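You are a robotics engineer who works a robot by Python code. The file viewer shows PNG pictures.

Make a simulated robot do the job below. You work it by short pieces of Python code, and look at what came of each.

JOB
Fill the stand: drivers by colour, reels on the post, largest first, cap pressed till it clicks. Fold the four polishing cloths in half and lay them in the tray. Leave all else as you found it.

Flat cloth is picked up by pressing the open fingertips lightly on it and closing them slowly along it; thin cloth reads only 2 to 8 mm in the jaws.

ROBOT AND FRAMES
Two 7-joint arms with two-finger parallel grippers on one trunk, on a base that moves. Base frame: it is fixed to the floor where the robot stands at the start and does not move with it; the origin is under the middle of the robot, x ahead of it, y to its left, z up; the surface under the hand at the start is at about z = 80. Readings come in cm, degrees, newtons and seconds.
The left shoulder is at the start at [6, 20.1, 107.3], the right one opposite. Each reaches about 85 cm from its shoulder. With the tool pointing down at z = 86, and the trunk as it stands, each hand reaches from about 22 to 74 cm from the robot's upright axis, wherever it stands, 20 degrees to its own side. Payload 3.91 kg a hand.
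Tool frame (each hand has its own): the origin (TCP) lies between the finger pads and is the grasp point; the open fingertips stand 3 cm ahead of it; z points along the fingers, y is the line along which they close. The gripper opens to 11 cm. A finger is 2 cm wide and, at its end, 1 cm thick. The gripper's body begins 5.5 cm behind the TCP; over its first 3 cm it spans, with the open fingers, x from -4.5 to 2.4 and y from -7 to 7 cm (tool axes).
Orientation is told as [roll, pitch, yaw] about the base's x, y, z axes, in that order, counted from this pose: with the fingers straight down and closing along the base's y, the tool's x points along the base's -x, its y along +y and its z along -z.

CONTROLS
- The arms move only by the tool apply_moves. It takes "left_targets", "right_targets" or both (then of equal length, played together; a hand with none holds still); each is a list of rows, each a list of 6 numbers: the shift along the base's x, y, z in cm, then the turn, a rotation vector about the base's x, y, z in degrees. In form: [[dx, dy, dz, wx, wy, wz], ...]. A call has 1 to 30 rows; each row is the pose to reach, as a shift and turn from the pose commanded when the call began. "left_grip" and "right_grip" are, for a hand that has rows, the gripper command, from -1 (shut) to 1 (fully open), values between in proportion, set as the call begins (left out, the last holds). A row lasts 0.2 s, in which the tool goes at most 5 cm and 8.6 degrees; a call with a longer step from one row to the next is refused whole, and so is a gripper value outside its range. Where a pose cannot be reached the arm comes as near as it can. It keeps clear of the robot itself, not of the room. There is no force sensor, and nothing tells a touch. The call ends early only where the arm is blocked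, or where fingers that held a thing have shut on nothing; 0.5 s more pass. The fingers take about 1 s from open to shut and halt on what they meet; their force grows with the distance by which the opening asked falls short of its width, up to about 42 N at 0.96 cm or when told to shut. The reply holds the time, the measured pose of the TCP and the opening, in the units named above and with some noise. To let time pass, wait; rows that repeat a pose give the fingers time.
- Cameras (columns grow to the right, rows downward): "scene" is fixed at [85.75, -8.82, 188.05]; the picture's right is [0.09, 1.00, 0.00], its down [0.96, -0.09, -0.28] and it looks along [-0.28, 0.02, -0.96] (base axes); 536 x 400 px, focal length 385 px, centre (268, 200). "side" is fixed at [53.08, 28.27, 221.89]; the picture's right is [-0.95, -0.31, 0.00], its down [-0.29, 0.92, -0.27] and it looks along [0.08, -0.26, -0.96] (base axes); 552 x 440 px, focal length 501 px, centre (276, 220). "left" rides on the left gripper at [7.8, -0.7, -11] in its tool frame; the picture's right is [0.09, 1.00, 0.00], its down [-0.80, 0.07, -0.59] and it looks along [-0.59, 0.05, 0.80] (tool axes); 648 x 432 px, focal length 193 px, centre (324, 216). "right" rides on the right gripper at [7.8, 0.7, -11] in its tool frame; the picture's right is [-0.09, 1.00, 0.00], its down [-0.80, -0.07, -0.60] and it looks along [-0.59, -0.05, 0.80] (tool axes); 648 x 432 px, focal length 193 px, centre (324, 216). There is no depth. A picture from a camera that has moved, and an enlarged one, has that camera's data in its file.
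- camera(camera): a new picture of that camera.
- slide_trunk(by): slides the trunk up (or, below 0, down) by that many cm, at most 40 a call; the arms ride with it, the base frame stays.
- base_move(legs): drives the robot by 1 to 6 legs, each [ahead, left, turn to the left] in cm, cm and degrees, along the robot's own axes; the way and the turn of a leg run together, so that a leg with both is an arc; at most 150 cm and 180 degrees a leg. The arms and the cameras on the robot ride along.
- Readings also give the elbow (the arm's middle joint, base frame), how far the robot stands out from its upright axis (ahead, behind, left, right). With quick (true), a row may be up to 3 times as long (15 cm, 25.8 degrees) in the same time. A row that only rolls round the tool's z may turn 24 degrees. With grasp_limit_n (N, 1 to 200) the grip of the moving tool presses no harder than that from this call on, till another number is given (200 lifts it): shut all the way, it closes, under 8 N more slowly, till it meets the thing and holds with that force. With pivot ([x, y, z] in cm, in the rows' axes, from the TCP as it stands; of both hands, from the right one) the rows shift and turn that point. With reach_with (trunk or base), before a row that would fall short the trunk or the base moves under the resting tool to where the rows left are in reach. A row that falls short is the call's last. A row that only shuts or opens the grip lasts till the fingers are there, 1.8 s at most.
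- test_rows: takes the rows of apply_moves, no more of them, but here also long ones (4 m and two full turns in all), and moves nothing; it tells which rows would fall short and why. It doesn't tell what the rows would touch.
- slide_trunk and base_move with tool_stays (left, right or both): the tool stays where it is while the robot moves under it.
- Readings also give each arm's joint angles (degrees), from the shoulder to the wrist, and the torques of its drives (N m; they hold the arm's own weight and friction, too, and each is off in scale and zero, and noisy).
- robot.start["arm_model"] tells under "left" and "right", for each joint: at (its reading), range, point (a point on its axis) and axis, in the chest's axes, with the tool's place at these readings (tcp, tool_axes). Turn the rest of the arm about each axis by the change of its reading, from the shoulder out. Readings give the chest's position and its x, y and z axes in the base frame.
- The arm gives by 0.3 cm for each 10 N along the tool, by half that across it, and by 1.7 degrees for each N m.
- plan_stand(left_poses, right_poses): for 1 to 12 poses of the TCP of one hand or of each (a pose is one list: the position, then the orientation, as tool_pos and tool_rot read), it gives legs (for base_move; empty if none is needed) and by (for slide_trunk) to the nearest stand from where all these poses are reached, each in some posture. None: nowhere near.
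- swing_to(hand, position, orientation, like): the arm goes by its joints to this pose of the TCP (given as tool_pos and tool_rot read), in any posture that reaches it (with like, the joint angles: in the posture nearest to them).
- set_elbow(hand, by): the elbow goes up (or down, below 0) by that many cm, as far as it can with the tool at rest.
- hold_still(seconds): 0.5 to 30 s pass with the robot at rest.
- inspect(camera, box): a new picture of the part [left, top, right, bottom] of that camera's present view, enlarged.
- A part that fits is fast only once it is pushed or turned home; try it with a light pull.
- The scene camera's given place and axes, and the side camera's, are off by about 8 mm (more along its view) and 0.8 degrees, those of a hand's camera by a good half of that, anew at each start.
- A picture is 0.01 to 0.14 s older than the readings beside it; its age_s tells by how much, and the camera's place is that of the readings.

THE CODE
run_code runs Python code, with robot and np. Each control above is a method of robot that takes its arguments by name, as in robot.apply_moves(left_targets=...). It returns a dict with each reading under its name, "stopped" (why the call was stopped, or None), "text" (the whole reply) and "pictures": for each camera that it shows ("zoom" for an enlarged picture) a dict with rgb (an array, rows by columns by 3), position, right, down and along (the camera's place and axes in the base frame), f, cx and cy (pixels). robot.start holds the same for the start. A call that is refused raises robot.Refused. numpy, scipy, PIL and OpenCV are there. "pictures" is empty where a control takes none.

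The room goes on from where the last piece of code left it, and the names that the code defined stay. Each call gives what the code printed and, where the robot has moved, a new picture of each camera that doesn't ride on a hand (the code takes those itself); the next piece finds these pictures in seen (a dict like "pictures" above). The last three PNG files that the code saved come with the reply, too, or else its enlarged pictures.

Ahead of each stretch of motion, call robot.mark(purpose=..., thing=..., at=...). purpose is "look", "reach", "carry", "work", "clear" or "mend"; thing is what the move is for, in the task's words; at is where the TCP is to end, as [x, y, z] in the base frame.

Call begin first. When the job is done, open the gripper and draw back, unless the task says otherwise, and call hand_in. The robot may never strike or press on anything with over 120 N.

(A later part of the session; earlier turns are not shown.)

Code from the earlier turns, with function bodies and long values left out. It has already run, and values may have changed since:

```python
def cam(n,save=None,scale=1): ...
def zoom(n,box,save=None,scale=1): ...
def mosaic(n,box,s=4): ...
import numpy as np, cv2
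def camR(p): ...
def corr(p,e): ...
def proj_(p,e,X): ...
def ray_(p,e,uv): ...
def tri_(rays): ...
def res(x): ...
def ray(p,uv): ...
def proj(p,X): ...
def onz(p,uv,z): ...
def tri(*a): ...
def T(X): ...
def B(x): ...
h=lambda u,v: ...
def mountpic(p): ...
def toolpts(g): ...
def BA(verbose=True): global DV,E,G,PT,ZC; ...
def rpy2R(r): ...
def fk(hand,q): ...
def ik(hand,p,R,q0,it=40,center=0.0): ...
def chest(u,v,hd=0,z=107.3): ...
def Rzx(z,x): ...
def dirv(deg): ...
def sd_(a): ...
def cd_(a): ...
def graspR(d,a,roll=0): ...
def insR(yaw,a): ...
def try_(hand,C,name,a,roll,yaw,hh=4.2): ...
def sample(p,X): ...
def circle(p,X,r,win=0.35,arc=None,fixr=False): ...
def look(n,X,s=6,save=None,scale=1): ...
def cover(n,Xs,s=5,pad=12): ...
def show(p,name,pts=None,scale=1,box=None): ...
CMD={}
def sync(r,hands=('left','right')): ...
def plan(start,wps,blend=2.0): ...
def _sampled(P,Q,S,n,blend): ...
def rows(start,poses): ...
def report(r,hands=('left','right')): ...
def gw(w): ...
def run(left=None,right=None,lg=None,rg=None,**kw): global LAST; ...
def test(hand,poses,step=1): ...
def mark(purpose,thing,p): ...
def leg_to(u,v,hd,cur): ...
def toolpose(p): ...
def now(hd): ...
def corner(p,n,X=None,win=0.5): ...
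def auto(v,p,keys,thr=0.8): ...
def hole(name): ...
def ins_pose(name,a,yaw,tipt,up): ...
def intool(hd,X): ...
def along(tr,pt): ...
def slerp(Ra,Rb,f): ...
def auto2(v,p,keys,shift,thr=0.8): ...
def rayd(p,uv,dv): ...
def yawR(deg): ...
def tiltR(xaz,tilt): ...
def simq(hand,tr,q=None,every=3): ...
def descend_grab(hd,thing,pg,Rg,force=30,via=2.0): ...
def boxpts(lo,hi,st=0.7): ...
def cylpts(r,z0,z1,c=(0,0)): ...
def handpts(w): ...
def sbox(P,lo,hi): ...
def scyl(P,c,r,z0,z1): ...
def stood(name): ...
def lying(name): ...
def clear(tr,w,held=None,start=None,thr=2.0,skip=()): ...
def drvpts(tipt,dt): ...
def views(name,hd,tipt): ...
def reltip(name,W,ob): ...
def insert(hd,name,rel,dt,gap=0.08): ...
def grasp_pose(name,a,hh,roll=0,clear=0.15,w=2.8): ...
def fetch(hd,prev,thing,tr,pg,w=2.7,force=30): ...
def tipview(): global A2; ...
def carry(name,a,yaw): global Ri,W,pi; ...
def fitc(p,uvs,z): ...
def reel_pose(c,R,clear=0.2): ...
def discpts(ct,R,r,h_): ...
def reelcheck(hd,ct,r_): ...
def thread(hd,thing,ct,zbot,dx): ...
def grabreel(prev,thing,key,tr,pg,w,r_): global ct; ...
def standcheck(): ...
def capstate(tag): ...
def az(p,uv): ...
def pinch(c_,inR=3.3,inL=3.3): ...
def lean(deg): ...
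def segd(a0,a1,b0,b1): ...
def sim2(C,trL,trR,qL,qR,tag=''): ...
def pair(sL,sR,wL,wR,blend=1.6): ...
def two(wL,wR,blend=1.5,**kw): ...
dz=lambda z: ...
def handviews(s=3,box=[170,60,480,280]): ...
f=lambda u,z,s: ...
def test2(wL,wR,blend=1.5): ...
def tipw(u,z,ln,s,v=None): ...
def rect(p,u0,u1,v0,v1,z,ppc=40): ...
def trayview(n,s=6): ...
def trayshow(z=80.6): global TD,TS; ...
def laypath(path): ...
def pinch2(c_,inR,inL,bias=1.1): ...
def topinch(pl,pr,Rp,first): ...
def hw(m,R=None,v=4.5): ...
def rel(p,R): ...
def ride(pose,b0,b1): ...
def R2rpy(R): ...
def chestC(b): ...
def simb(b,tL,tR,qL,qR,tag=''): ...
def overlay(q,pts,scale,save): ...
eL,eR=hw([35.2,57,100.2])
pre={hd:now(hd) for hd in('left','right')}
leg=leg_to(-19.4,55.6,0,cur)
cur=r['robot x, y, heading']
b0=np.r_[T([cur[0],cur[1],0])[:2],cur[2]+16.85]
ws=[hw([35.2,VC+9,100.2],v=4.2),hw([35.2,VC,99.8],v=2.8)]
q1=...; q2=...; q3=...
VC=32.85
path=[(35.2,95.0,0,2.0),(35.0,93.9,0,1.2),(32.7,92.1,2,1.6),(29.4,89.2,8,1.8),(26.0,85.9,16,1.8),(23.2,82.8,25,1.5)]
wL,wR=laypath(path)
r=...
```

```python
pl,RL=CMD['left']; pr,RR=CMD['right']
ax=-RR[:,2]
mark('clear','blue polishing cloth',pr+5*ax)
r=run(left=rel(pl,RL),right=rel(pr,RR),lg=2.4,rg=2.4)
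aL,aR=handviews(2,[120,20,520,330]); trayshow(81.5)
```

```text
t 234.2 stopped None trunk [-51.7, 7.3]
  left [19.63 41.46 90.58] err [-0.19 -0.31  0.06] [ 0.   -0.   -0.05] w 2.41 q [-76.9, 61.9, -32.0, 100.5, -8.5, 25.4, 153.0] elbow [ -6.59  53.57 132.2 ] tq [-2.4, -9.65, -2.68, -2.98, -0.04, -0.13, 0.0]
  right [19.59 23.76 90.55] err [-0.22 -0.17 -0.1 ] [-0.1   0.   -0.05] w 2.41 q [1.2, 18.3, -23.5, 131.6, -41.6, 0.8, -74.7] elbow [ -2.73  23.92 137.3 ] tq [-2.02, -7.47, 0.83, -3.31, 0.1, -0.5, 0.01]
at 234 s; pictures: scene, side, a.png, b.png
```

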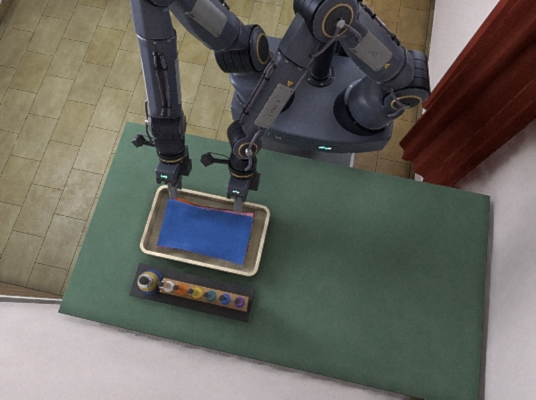

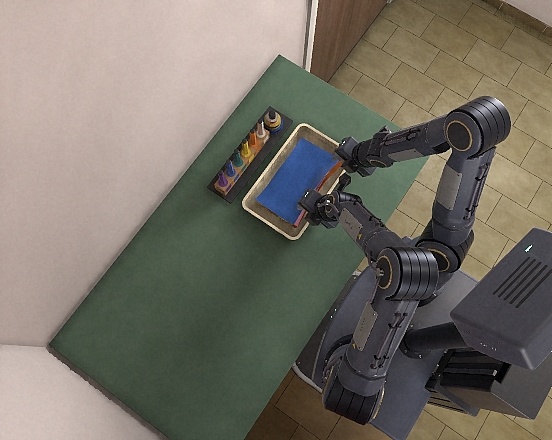

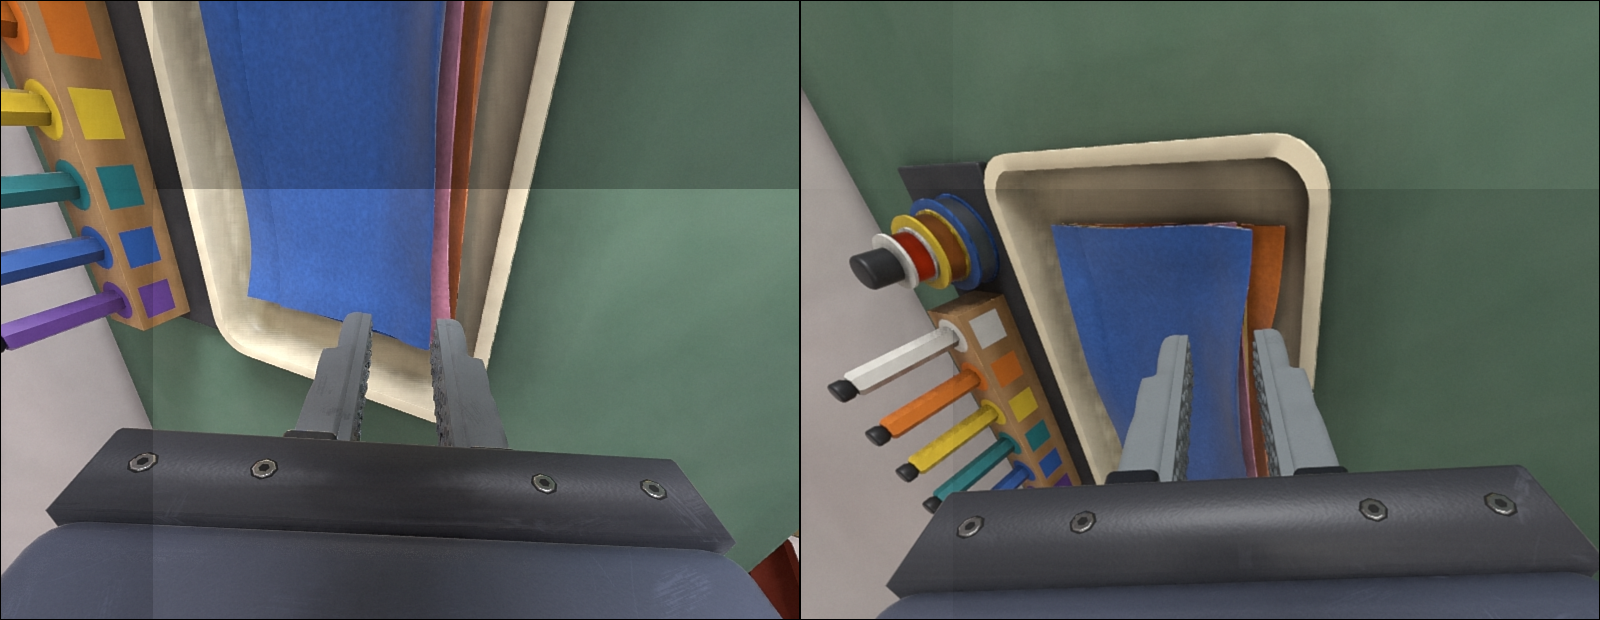

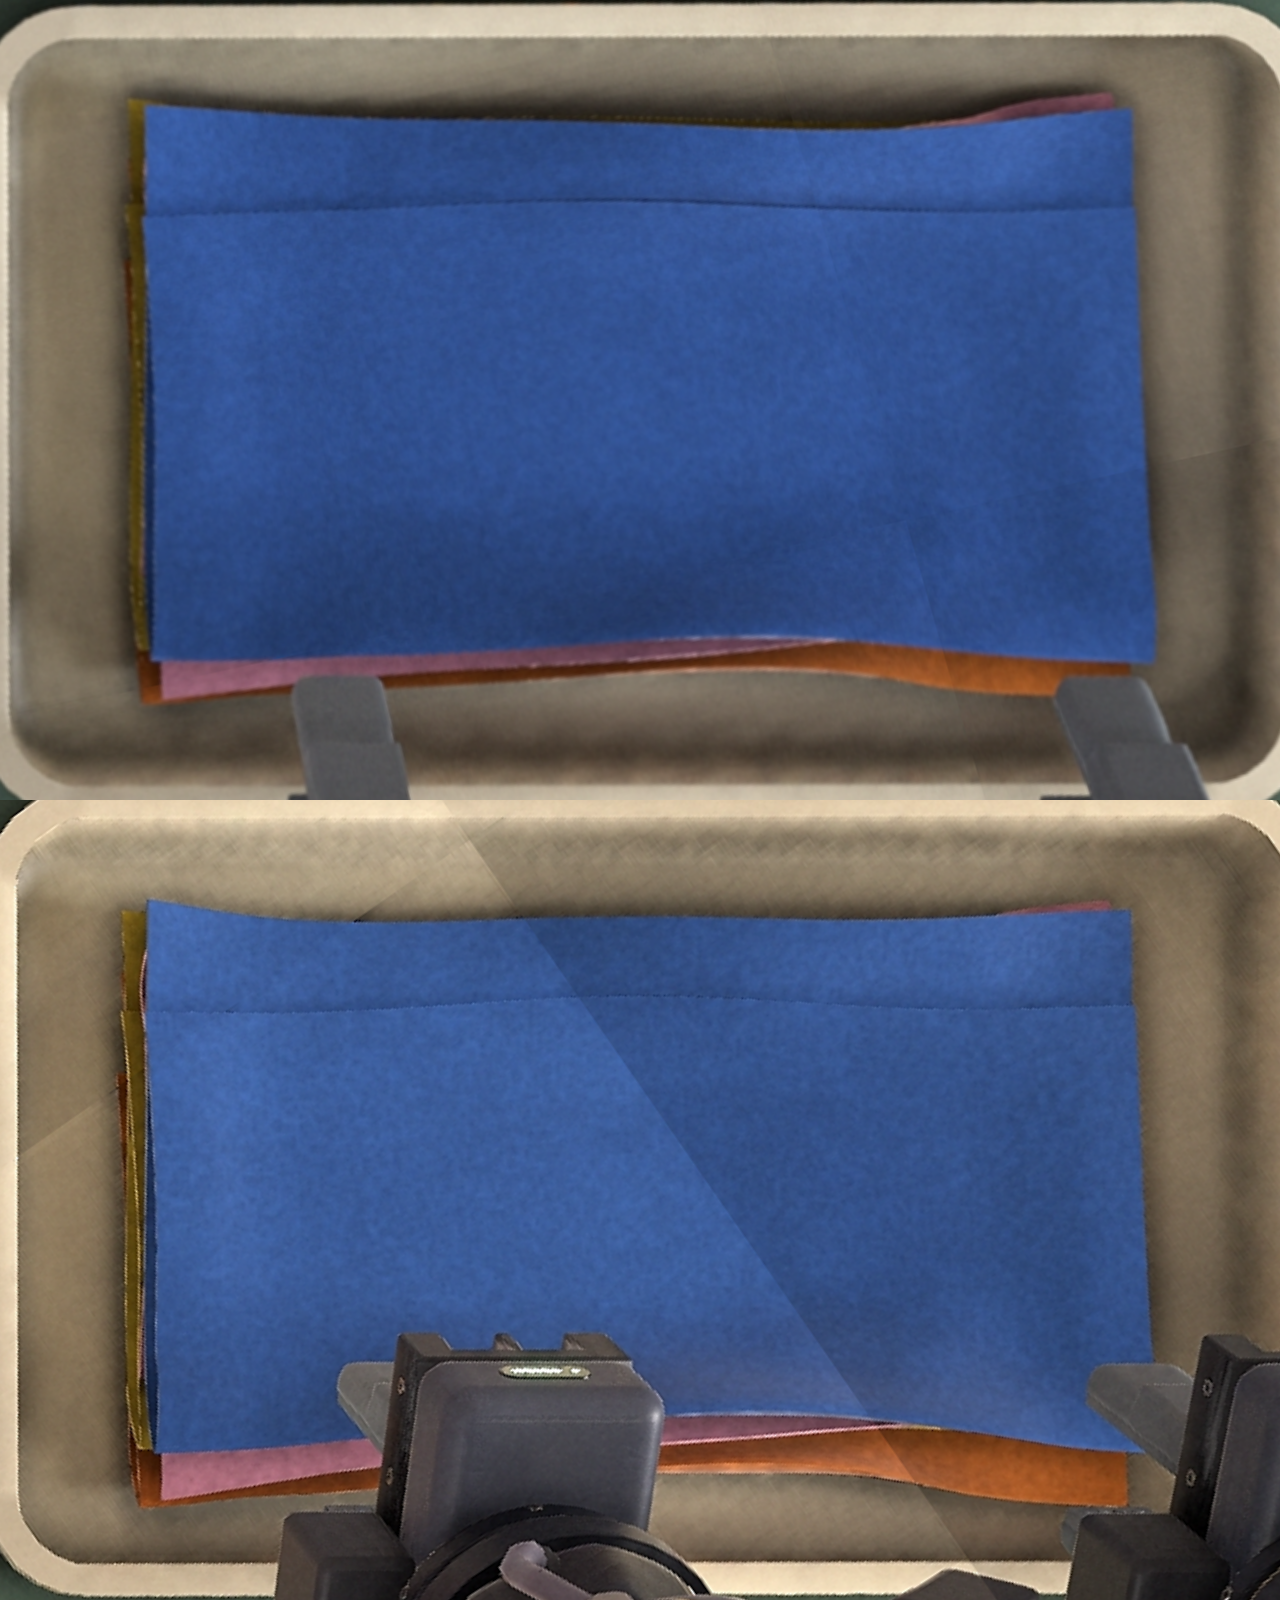

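```python
qa=zoom('right',[240,100,390,200],'a.png',2); qa['name']='right'
qb=zoom('left',[270,0,420,100],'b.png',2); qb['name']='left'
# height of the near folds from the two fixed cameras
for nm,(xs,ys),(xd,yd) in [('blue mid',(750,636),(750,612)),('pink mid',(750,650),(750,636)),('orange mid',(750,671),(750,672)),('blue left',(153,660),(155,652)),('blue right',(1154,663),(1154,652))]:
    Ps=B([38-ys/40,49-xs/40,81.5]); Pd=B([38-yd/40,49-xd/40,81.5])
    s_=cam('scene'); s_['name']='scene'; d_=cam('side'); d_['name']='side'
    a=lambda z: T(onz(s_,proj(s_,Ps)[0],z))[0]-T(onz(d_,proj(d_,Pd)[0],z))[0]
    z=81.5-a(81.5)/(a(82.5)-a(81.5)); print(nm,round(z,2),T(onz(s_,proj(s_,Ps)[0],z)))
```

```text
blue mid 83.17 [22.48 30.63 83.17]
pink mid 82.47 [21.97 30.47 82.47]
orange mid 81.43 [21.21 30.23 81.43]
blue left 82.06 [21.63 45.22 82.06]
blue right 82.27 [21.6  20.4  82.27]
at 234 s; pictures: a.png, b.png
```

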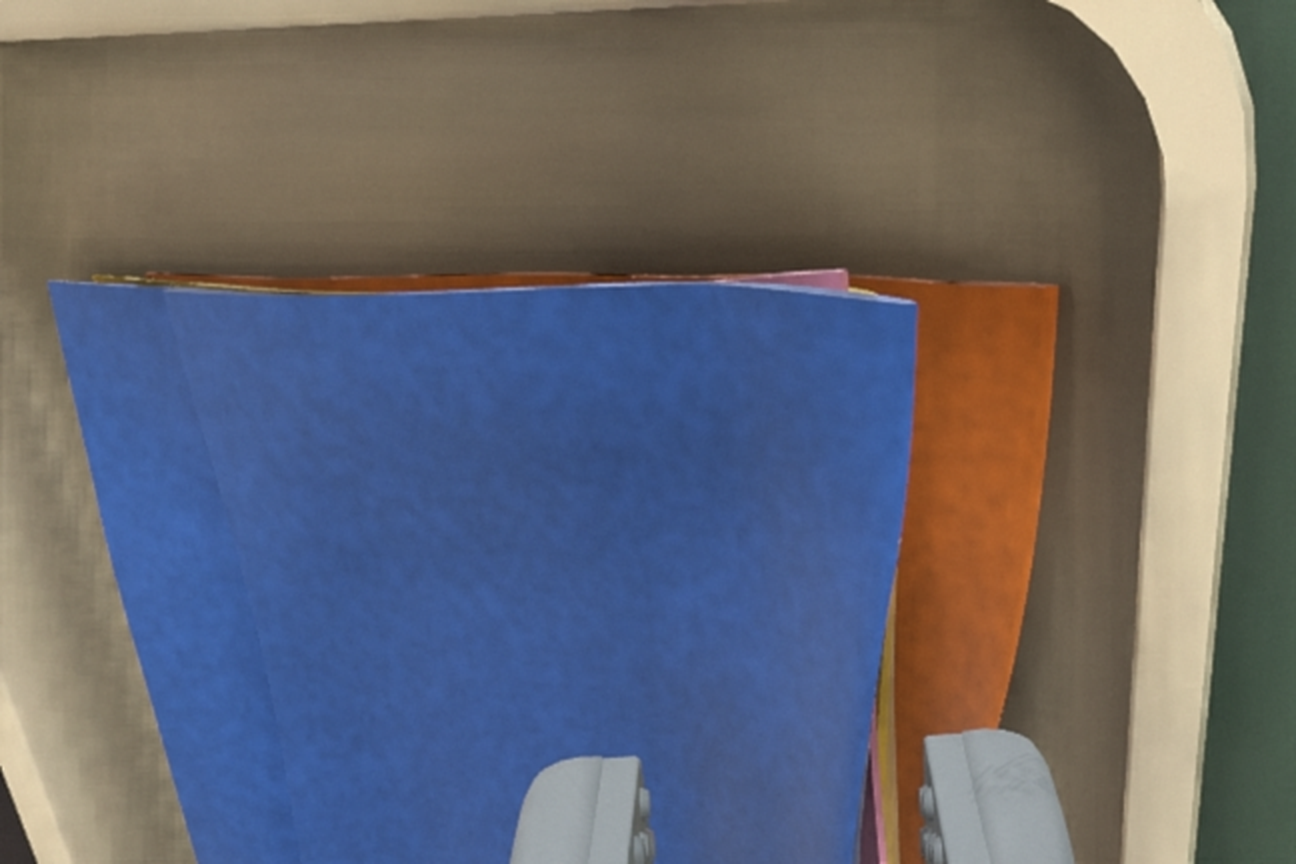

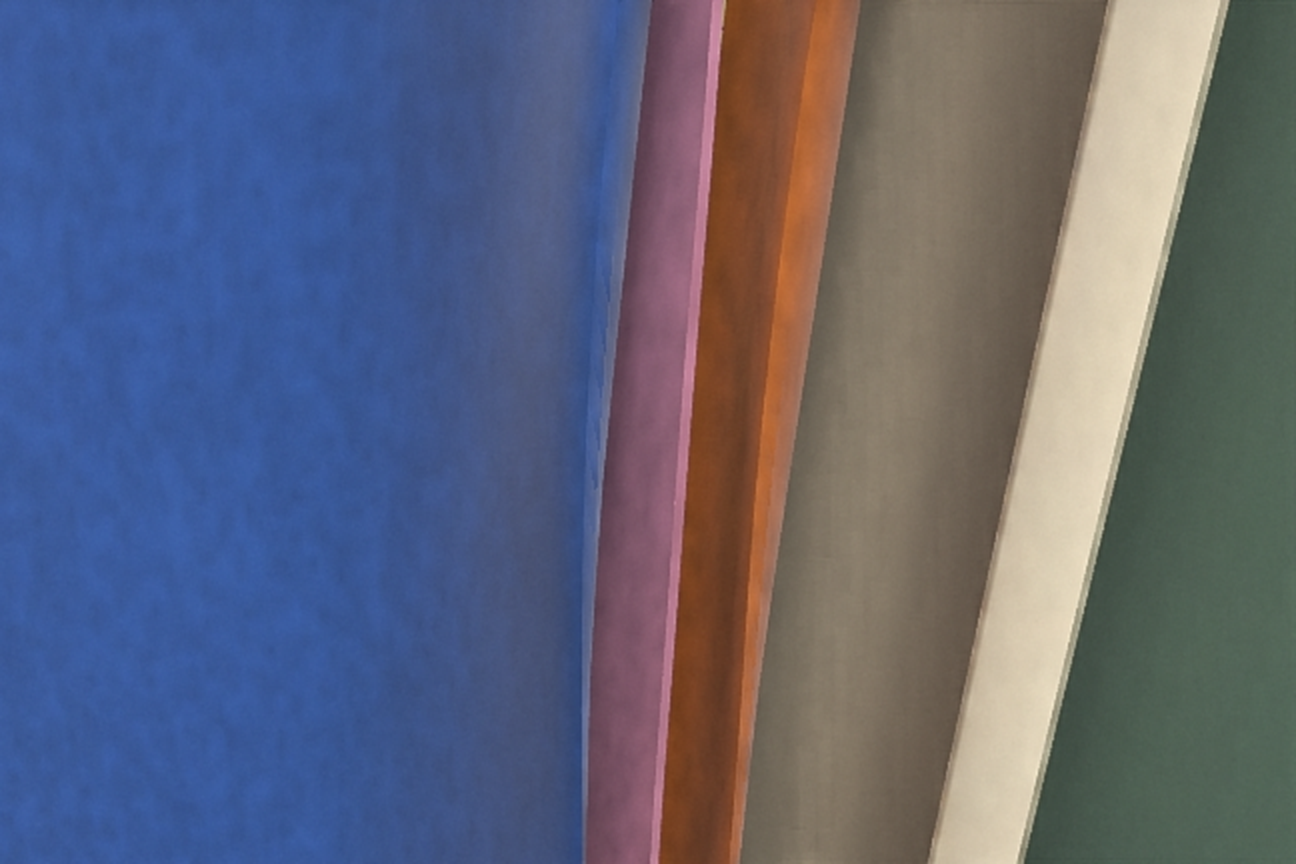

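```python
pl,RL=CMD['left']; pr,RR=CMD['right']
wL=[(pl+[-0.5,1.5,4],lean(20),3.0),(np.array([19.0,60,102]),lean(5),4.2)]
wR=[(pr+[-0.5,-1.0,4],lean(20),3.0),(np.array([19.0,10,102]),lean(5),4.2)]
tL,tR=pair(CMD['left'],CMD['right'],wL,wR,2.0)
clear(tL,11,None,CMD['left'],thr=4);clear(tR,11,None,CMD['right'],thr=4)
if test2(wL,wR,2.0):
    mark('clear','polishing cloths',wR[-1][0])
    r=two(wL,wR,2.0,lg=11,rg=11)
    trayshow(81.5)
    _=look('side',B([42,33,86]),4,'a.png',2)
    _=look('scene',B([42,33,86]),3,'c.png',2)
```

```text
rows 8 clear: {('fingers', 'tray'): (3.36, 0.3)}
rows 8 clear: {('fingers', 'tray'): (3.46, 0.3)}
8 every row is in reach
rows 8 clear: {}
rows 8 clear: {}
t 236.2 stopped None trunk [-51.7, 7.3]
  left [ 18.8   59.72 102.02] err [-0.2  -0.28  0.02] [-0.2   0.4  -0.35] w 10.99 q [-57.3, 27.1, -30.4, 110.1, -7.9, 51.9, 123.2] elbow [ -5.02  73.58 140.  ] tq [-3.11, -4.14, 0.58, -3.98, -0.07, 0.02, -0.02]
  right [ 18.75   9.78 101.89] err [-0.25 -0.22 -0.11] [-0.   -0.   -0.05] w 10.99 q [30.0, 10.2, -1.7, 99.2, -16.7, 56.5, -115.1] elbow [ -8.19  20.9  137.5 ] tq [-2.35, -11.03, 1.32, -4.99, -0.04, -0.21, 0.05]
  left true [ 18.76  59.77 101.9 ] off [-0.24 -0.23 -0.1 ] [-0.25  0.32 -0.28]
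  right true [ 18.83   9.79 101.94] off [-0.17 -0.21 -0.06] [-0.03 -0.03 -0.01]
at 236 s; pictures: scene, side, b.png, a.png, c.png
```

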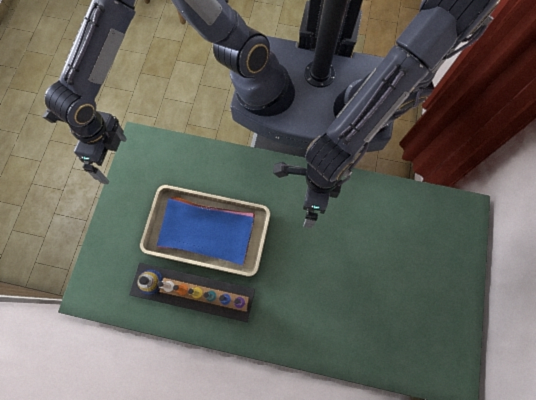

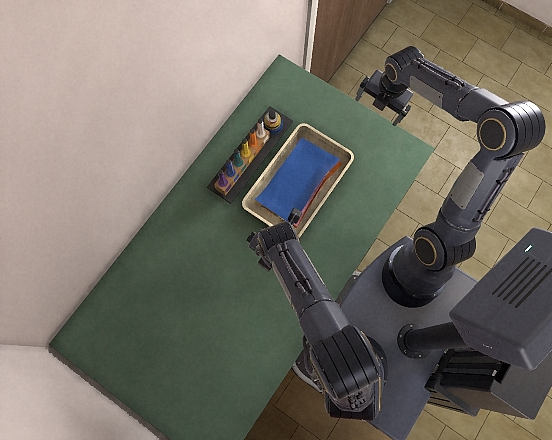

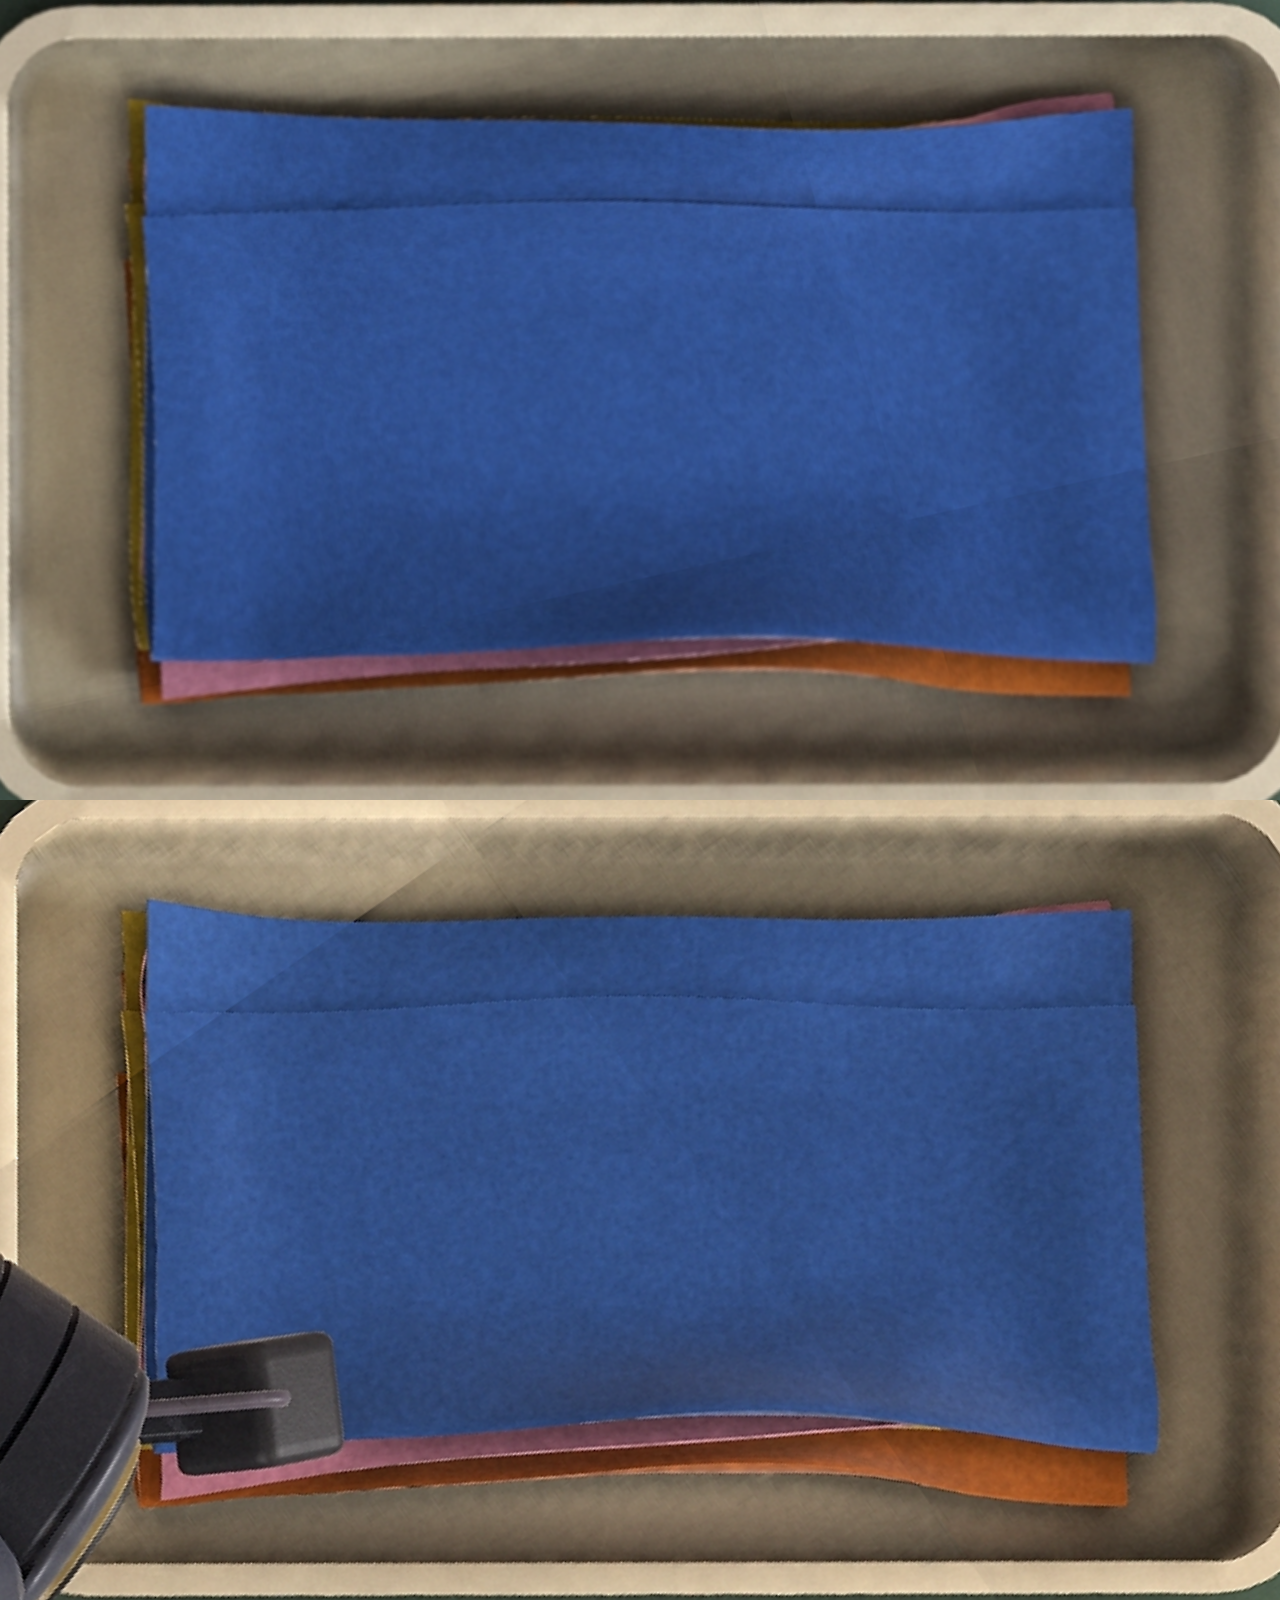

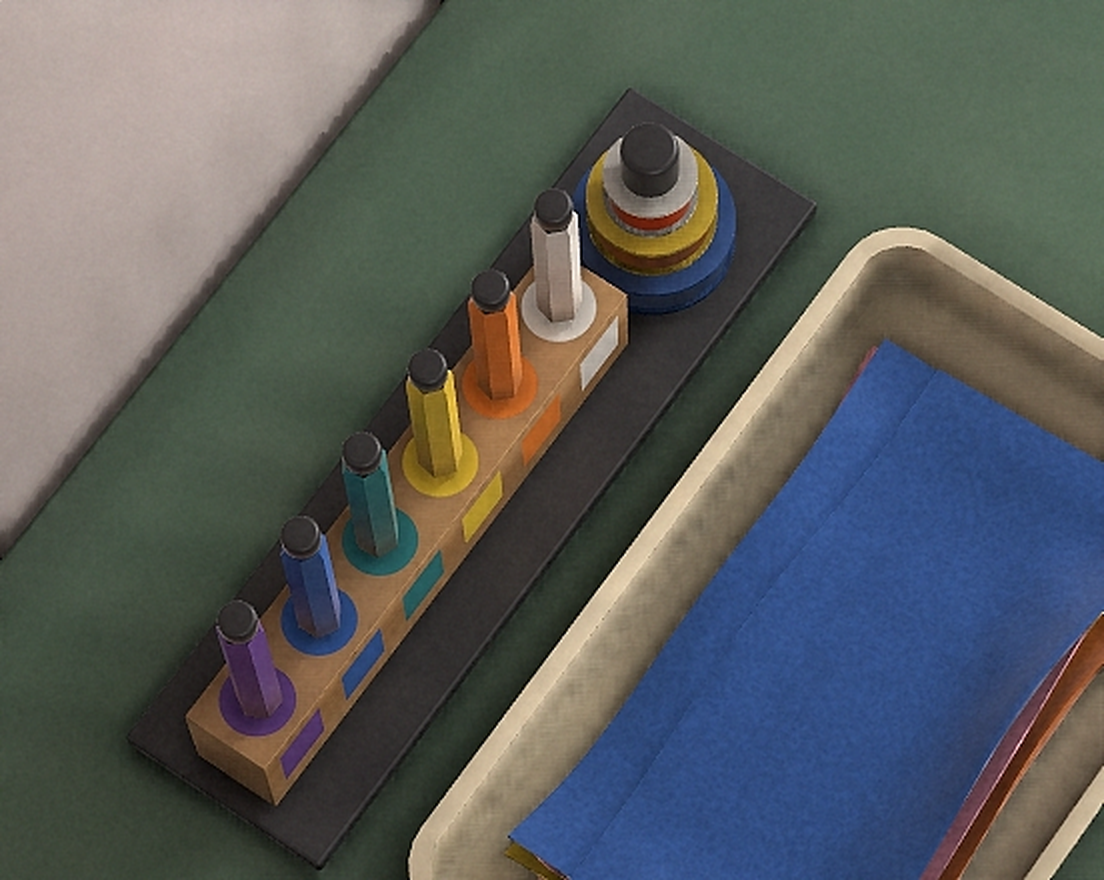

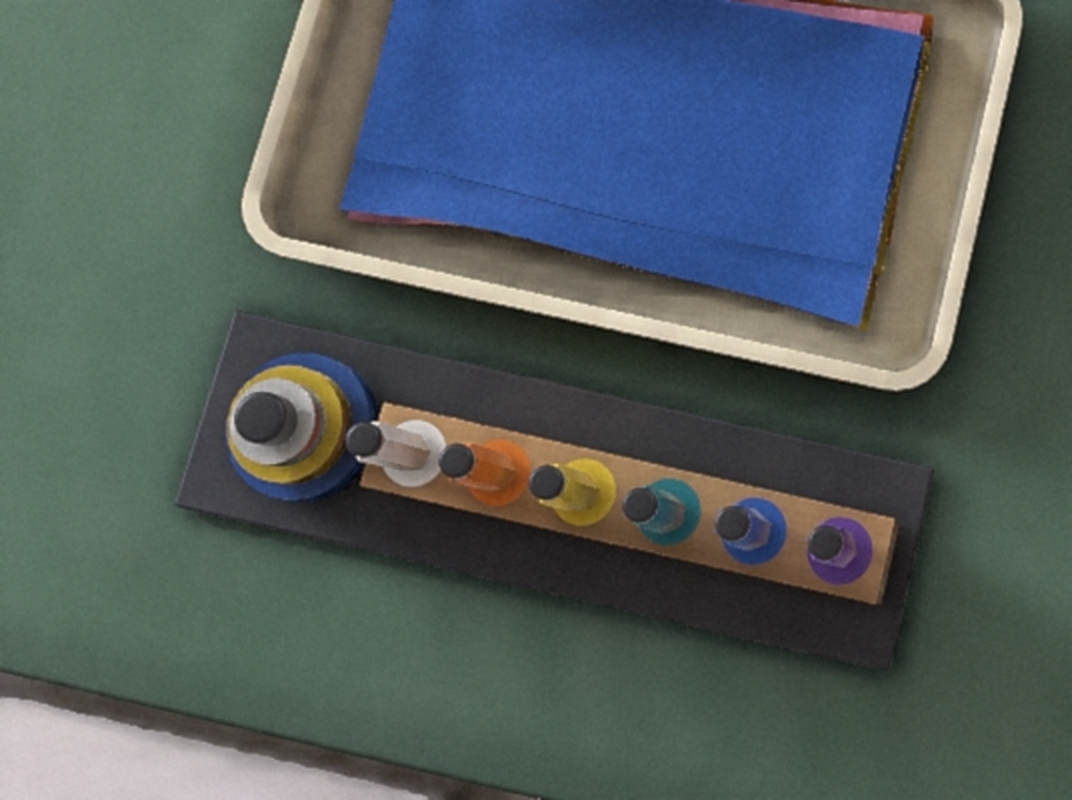

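Request:
hand_in()

```text
Handed in.
```

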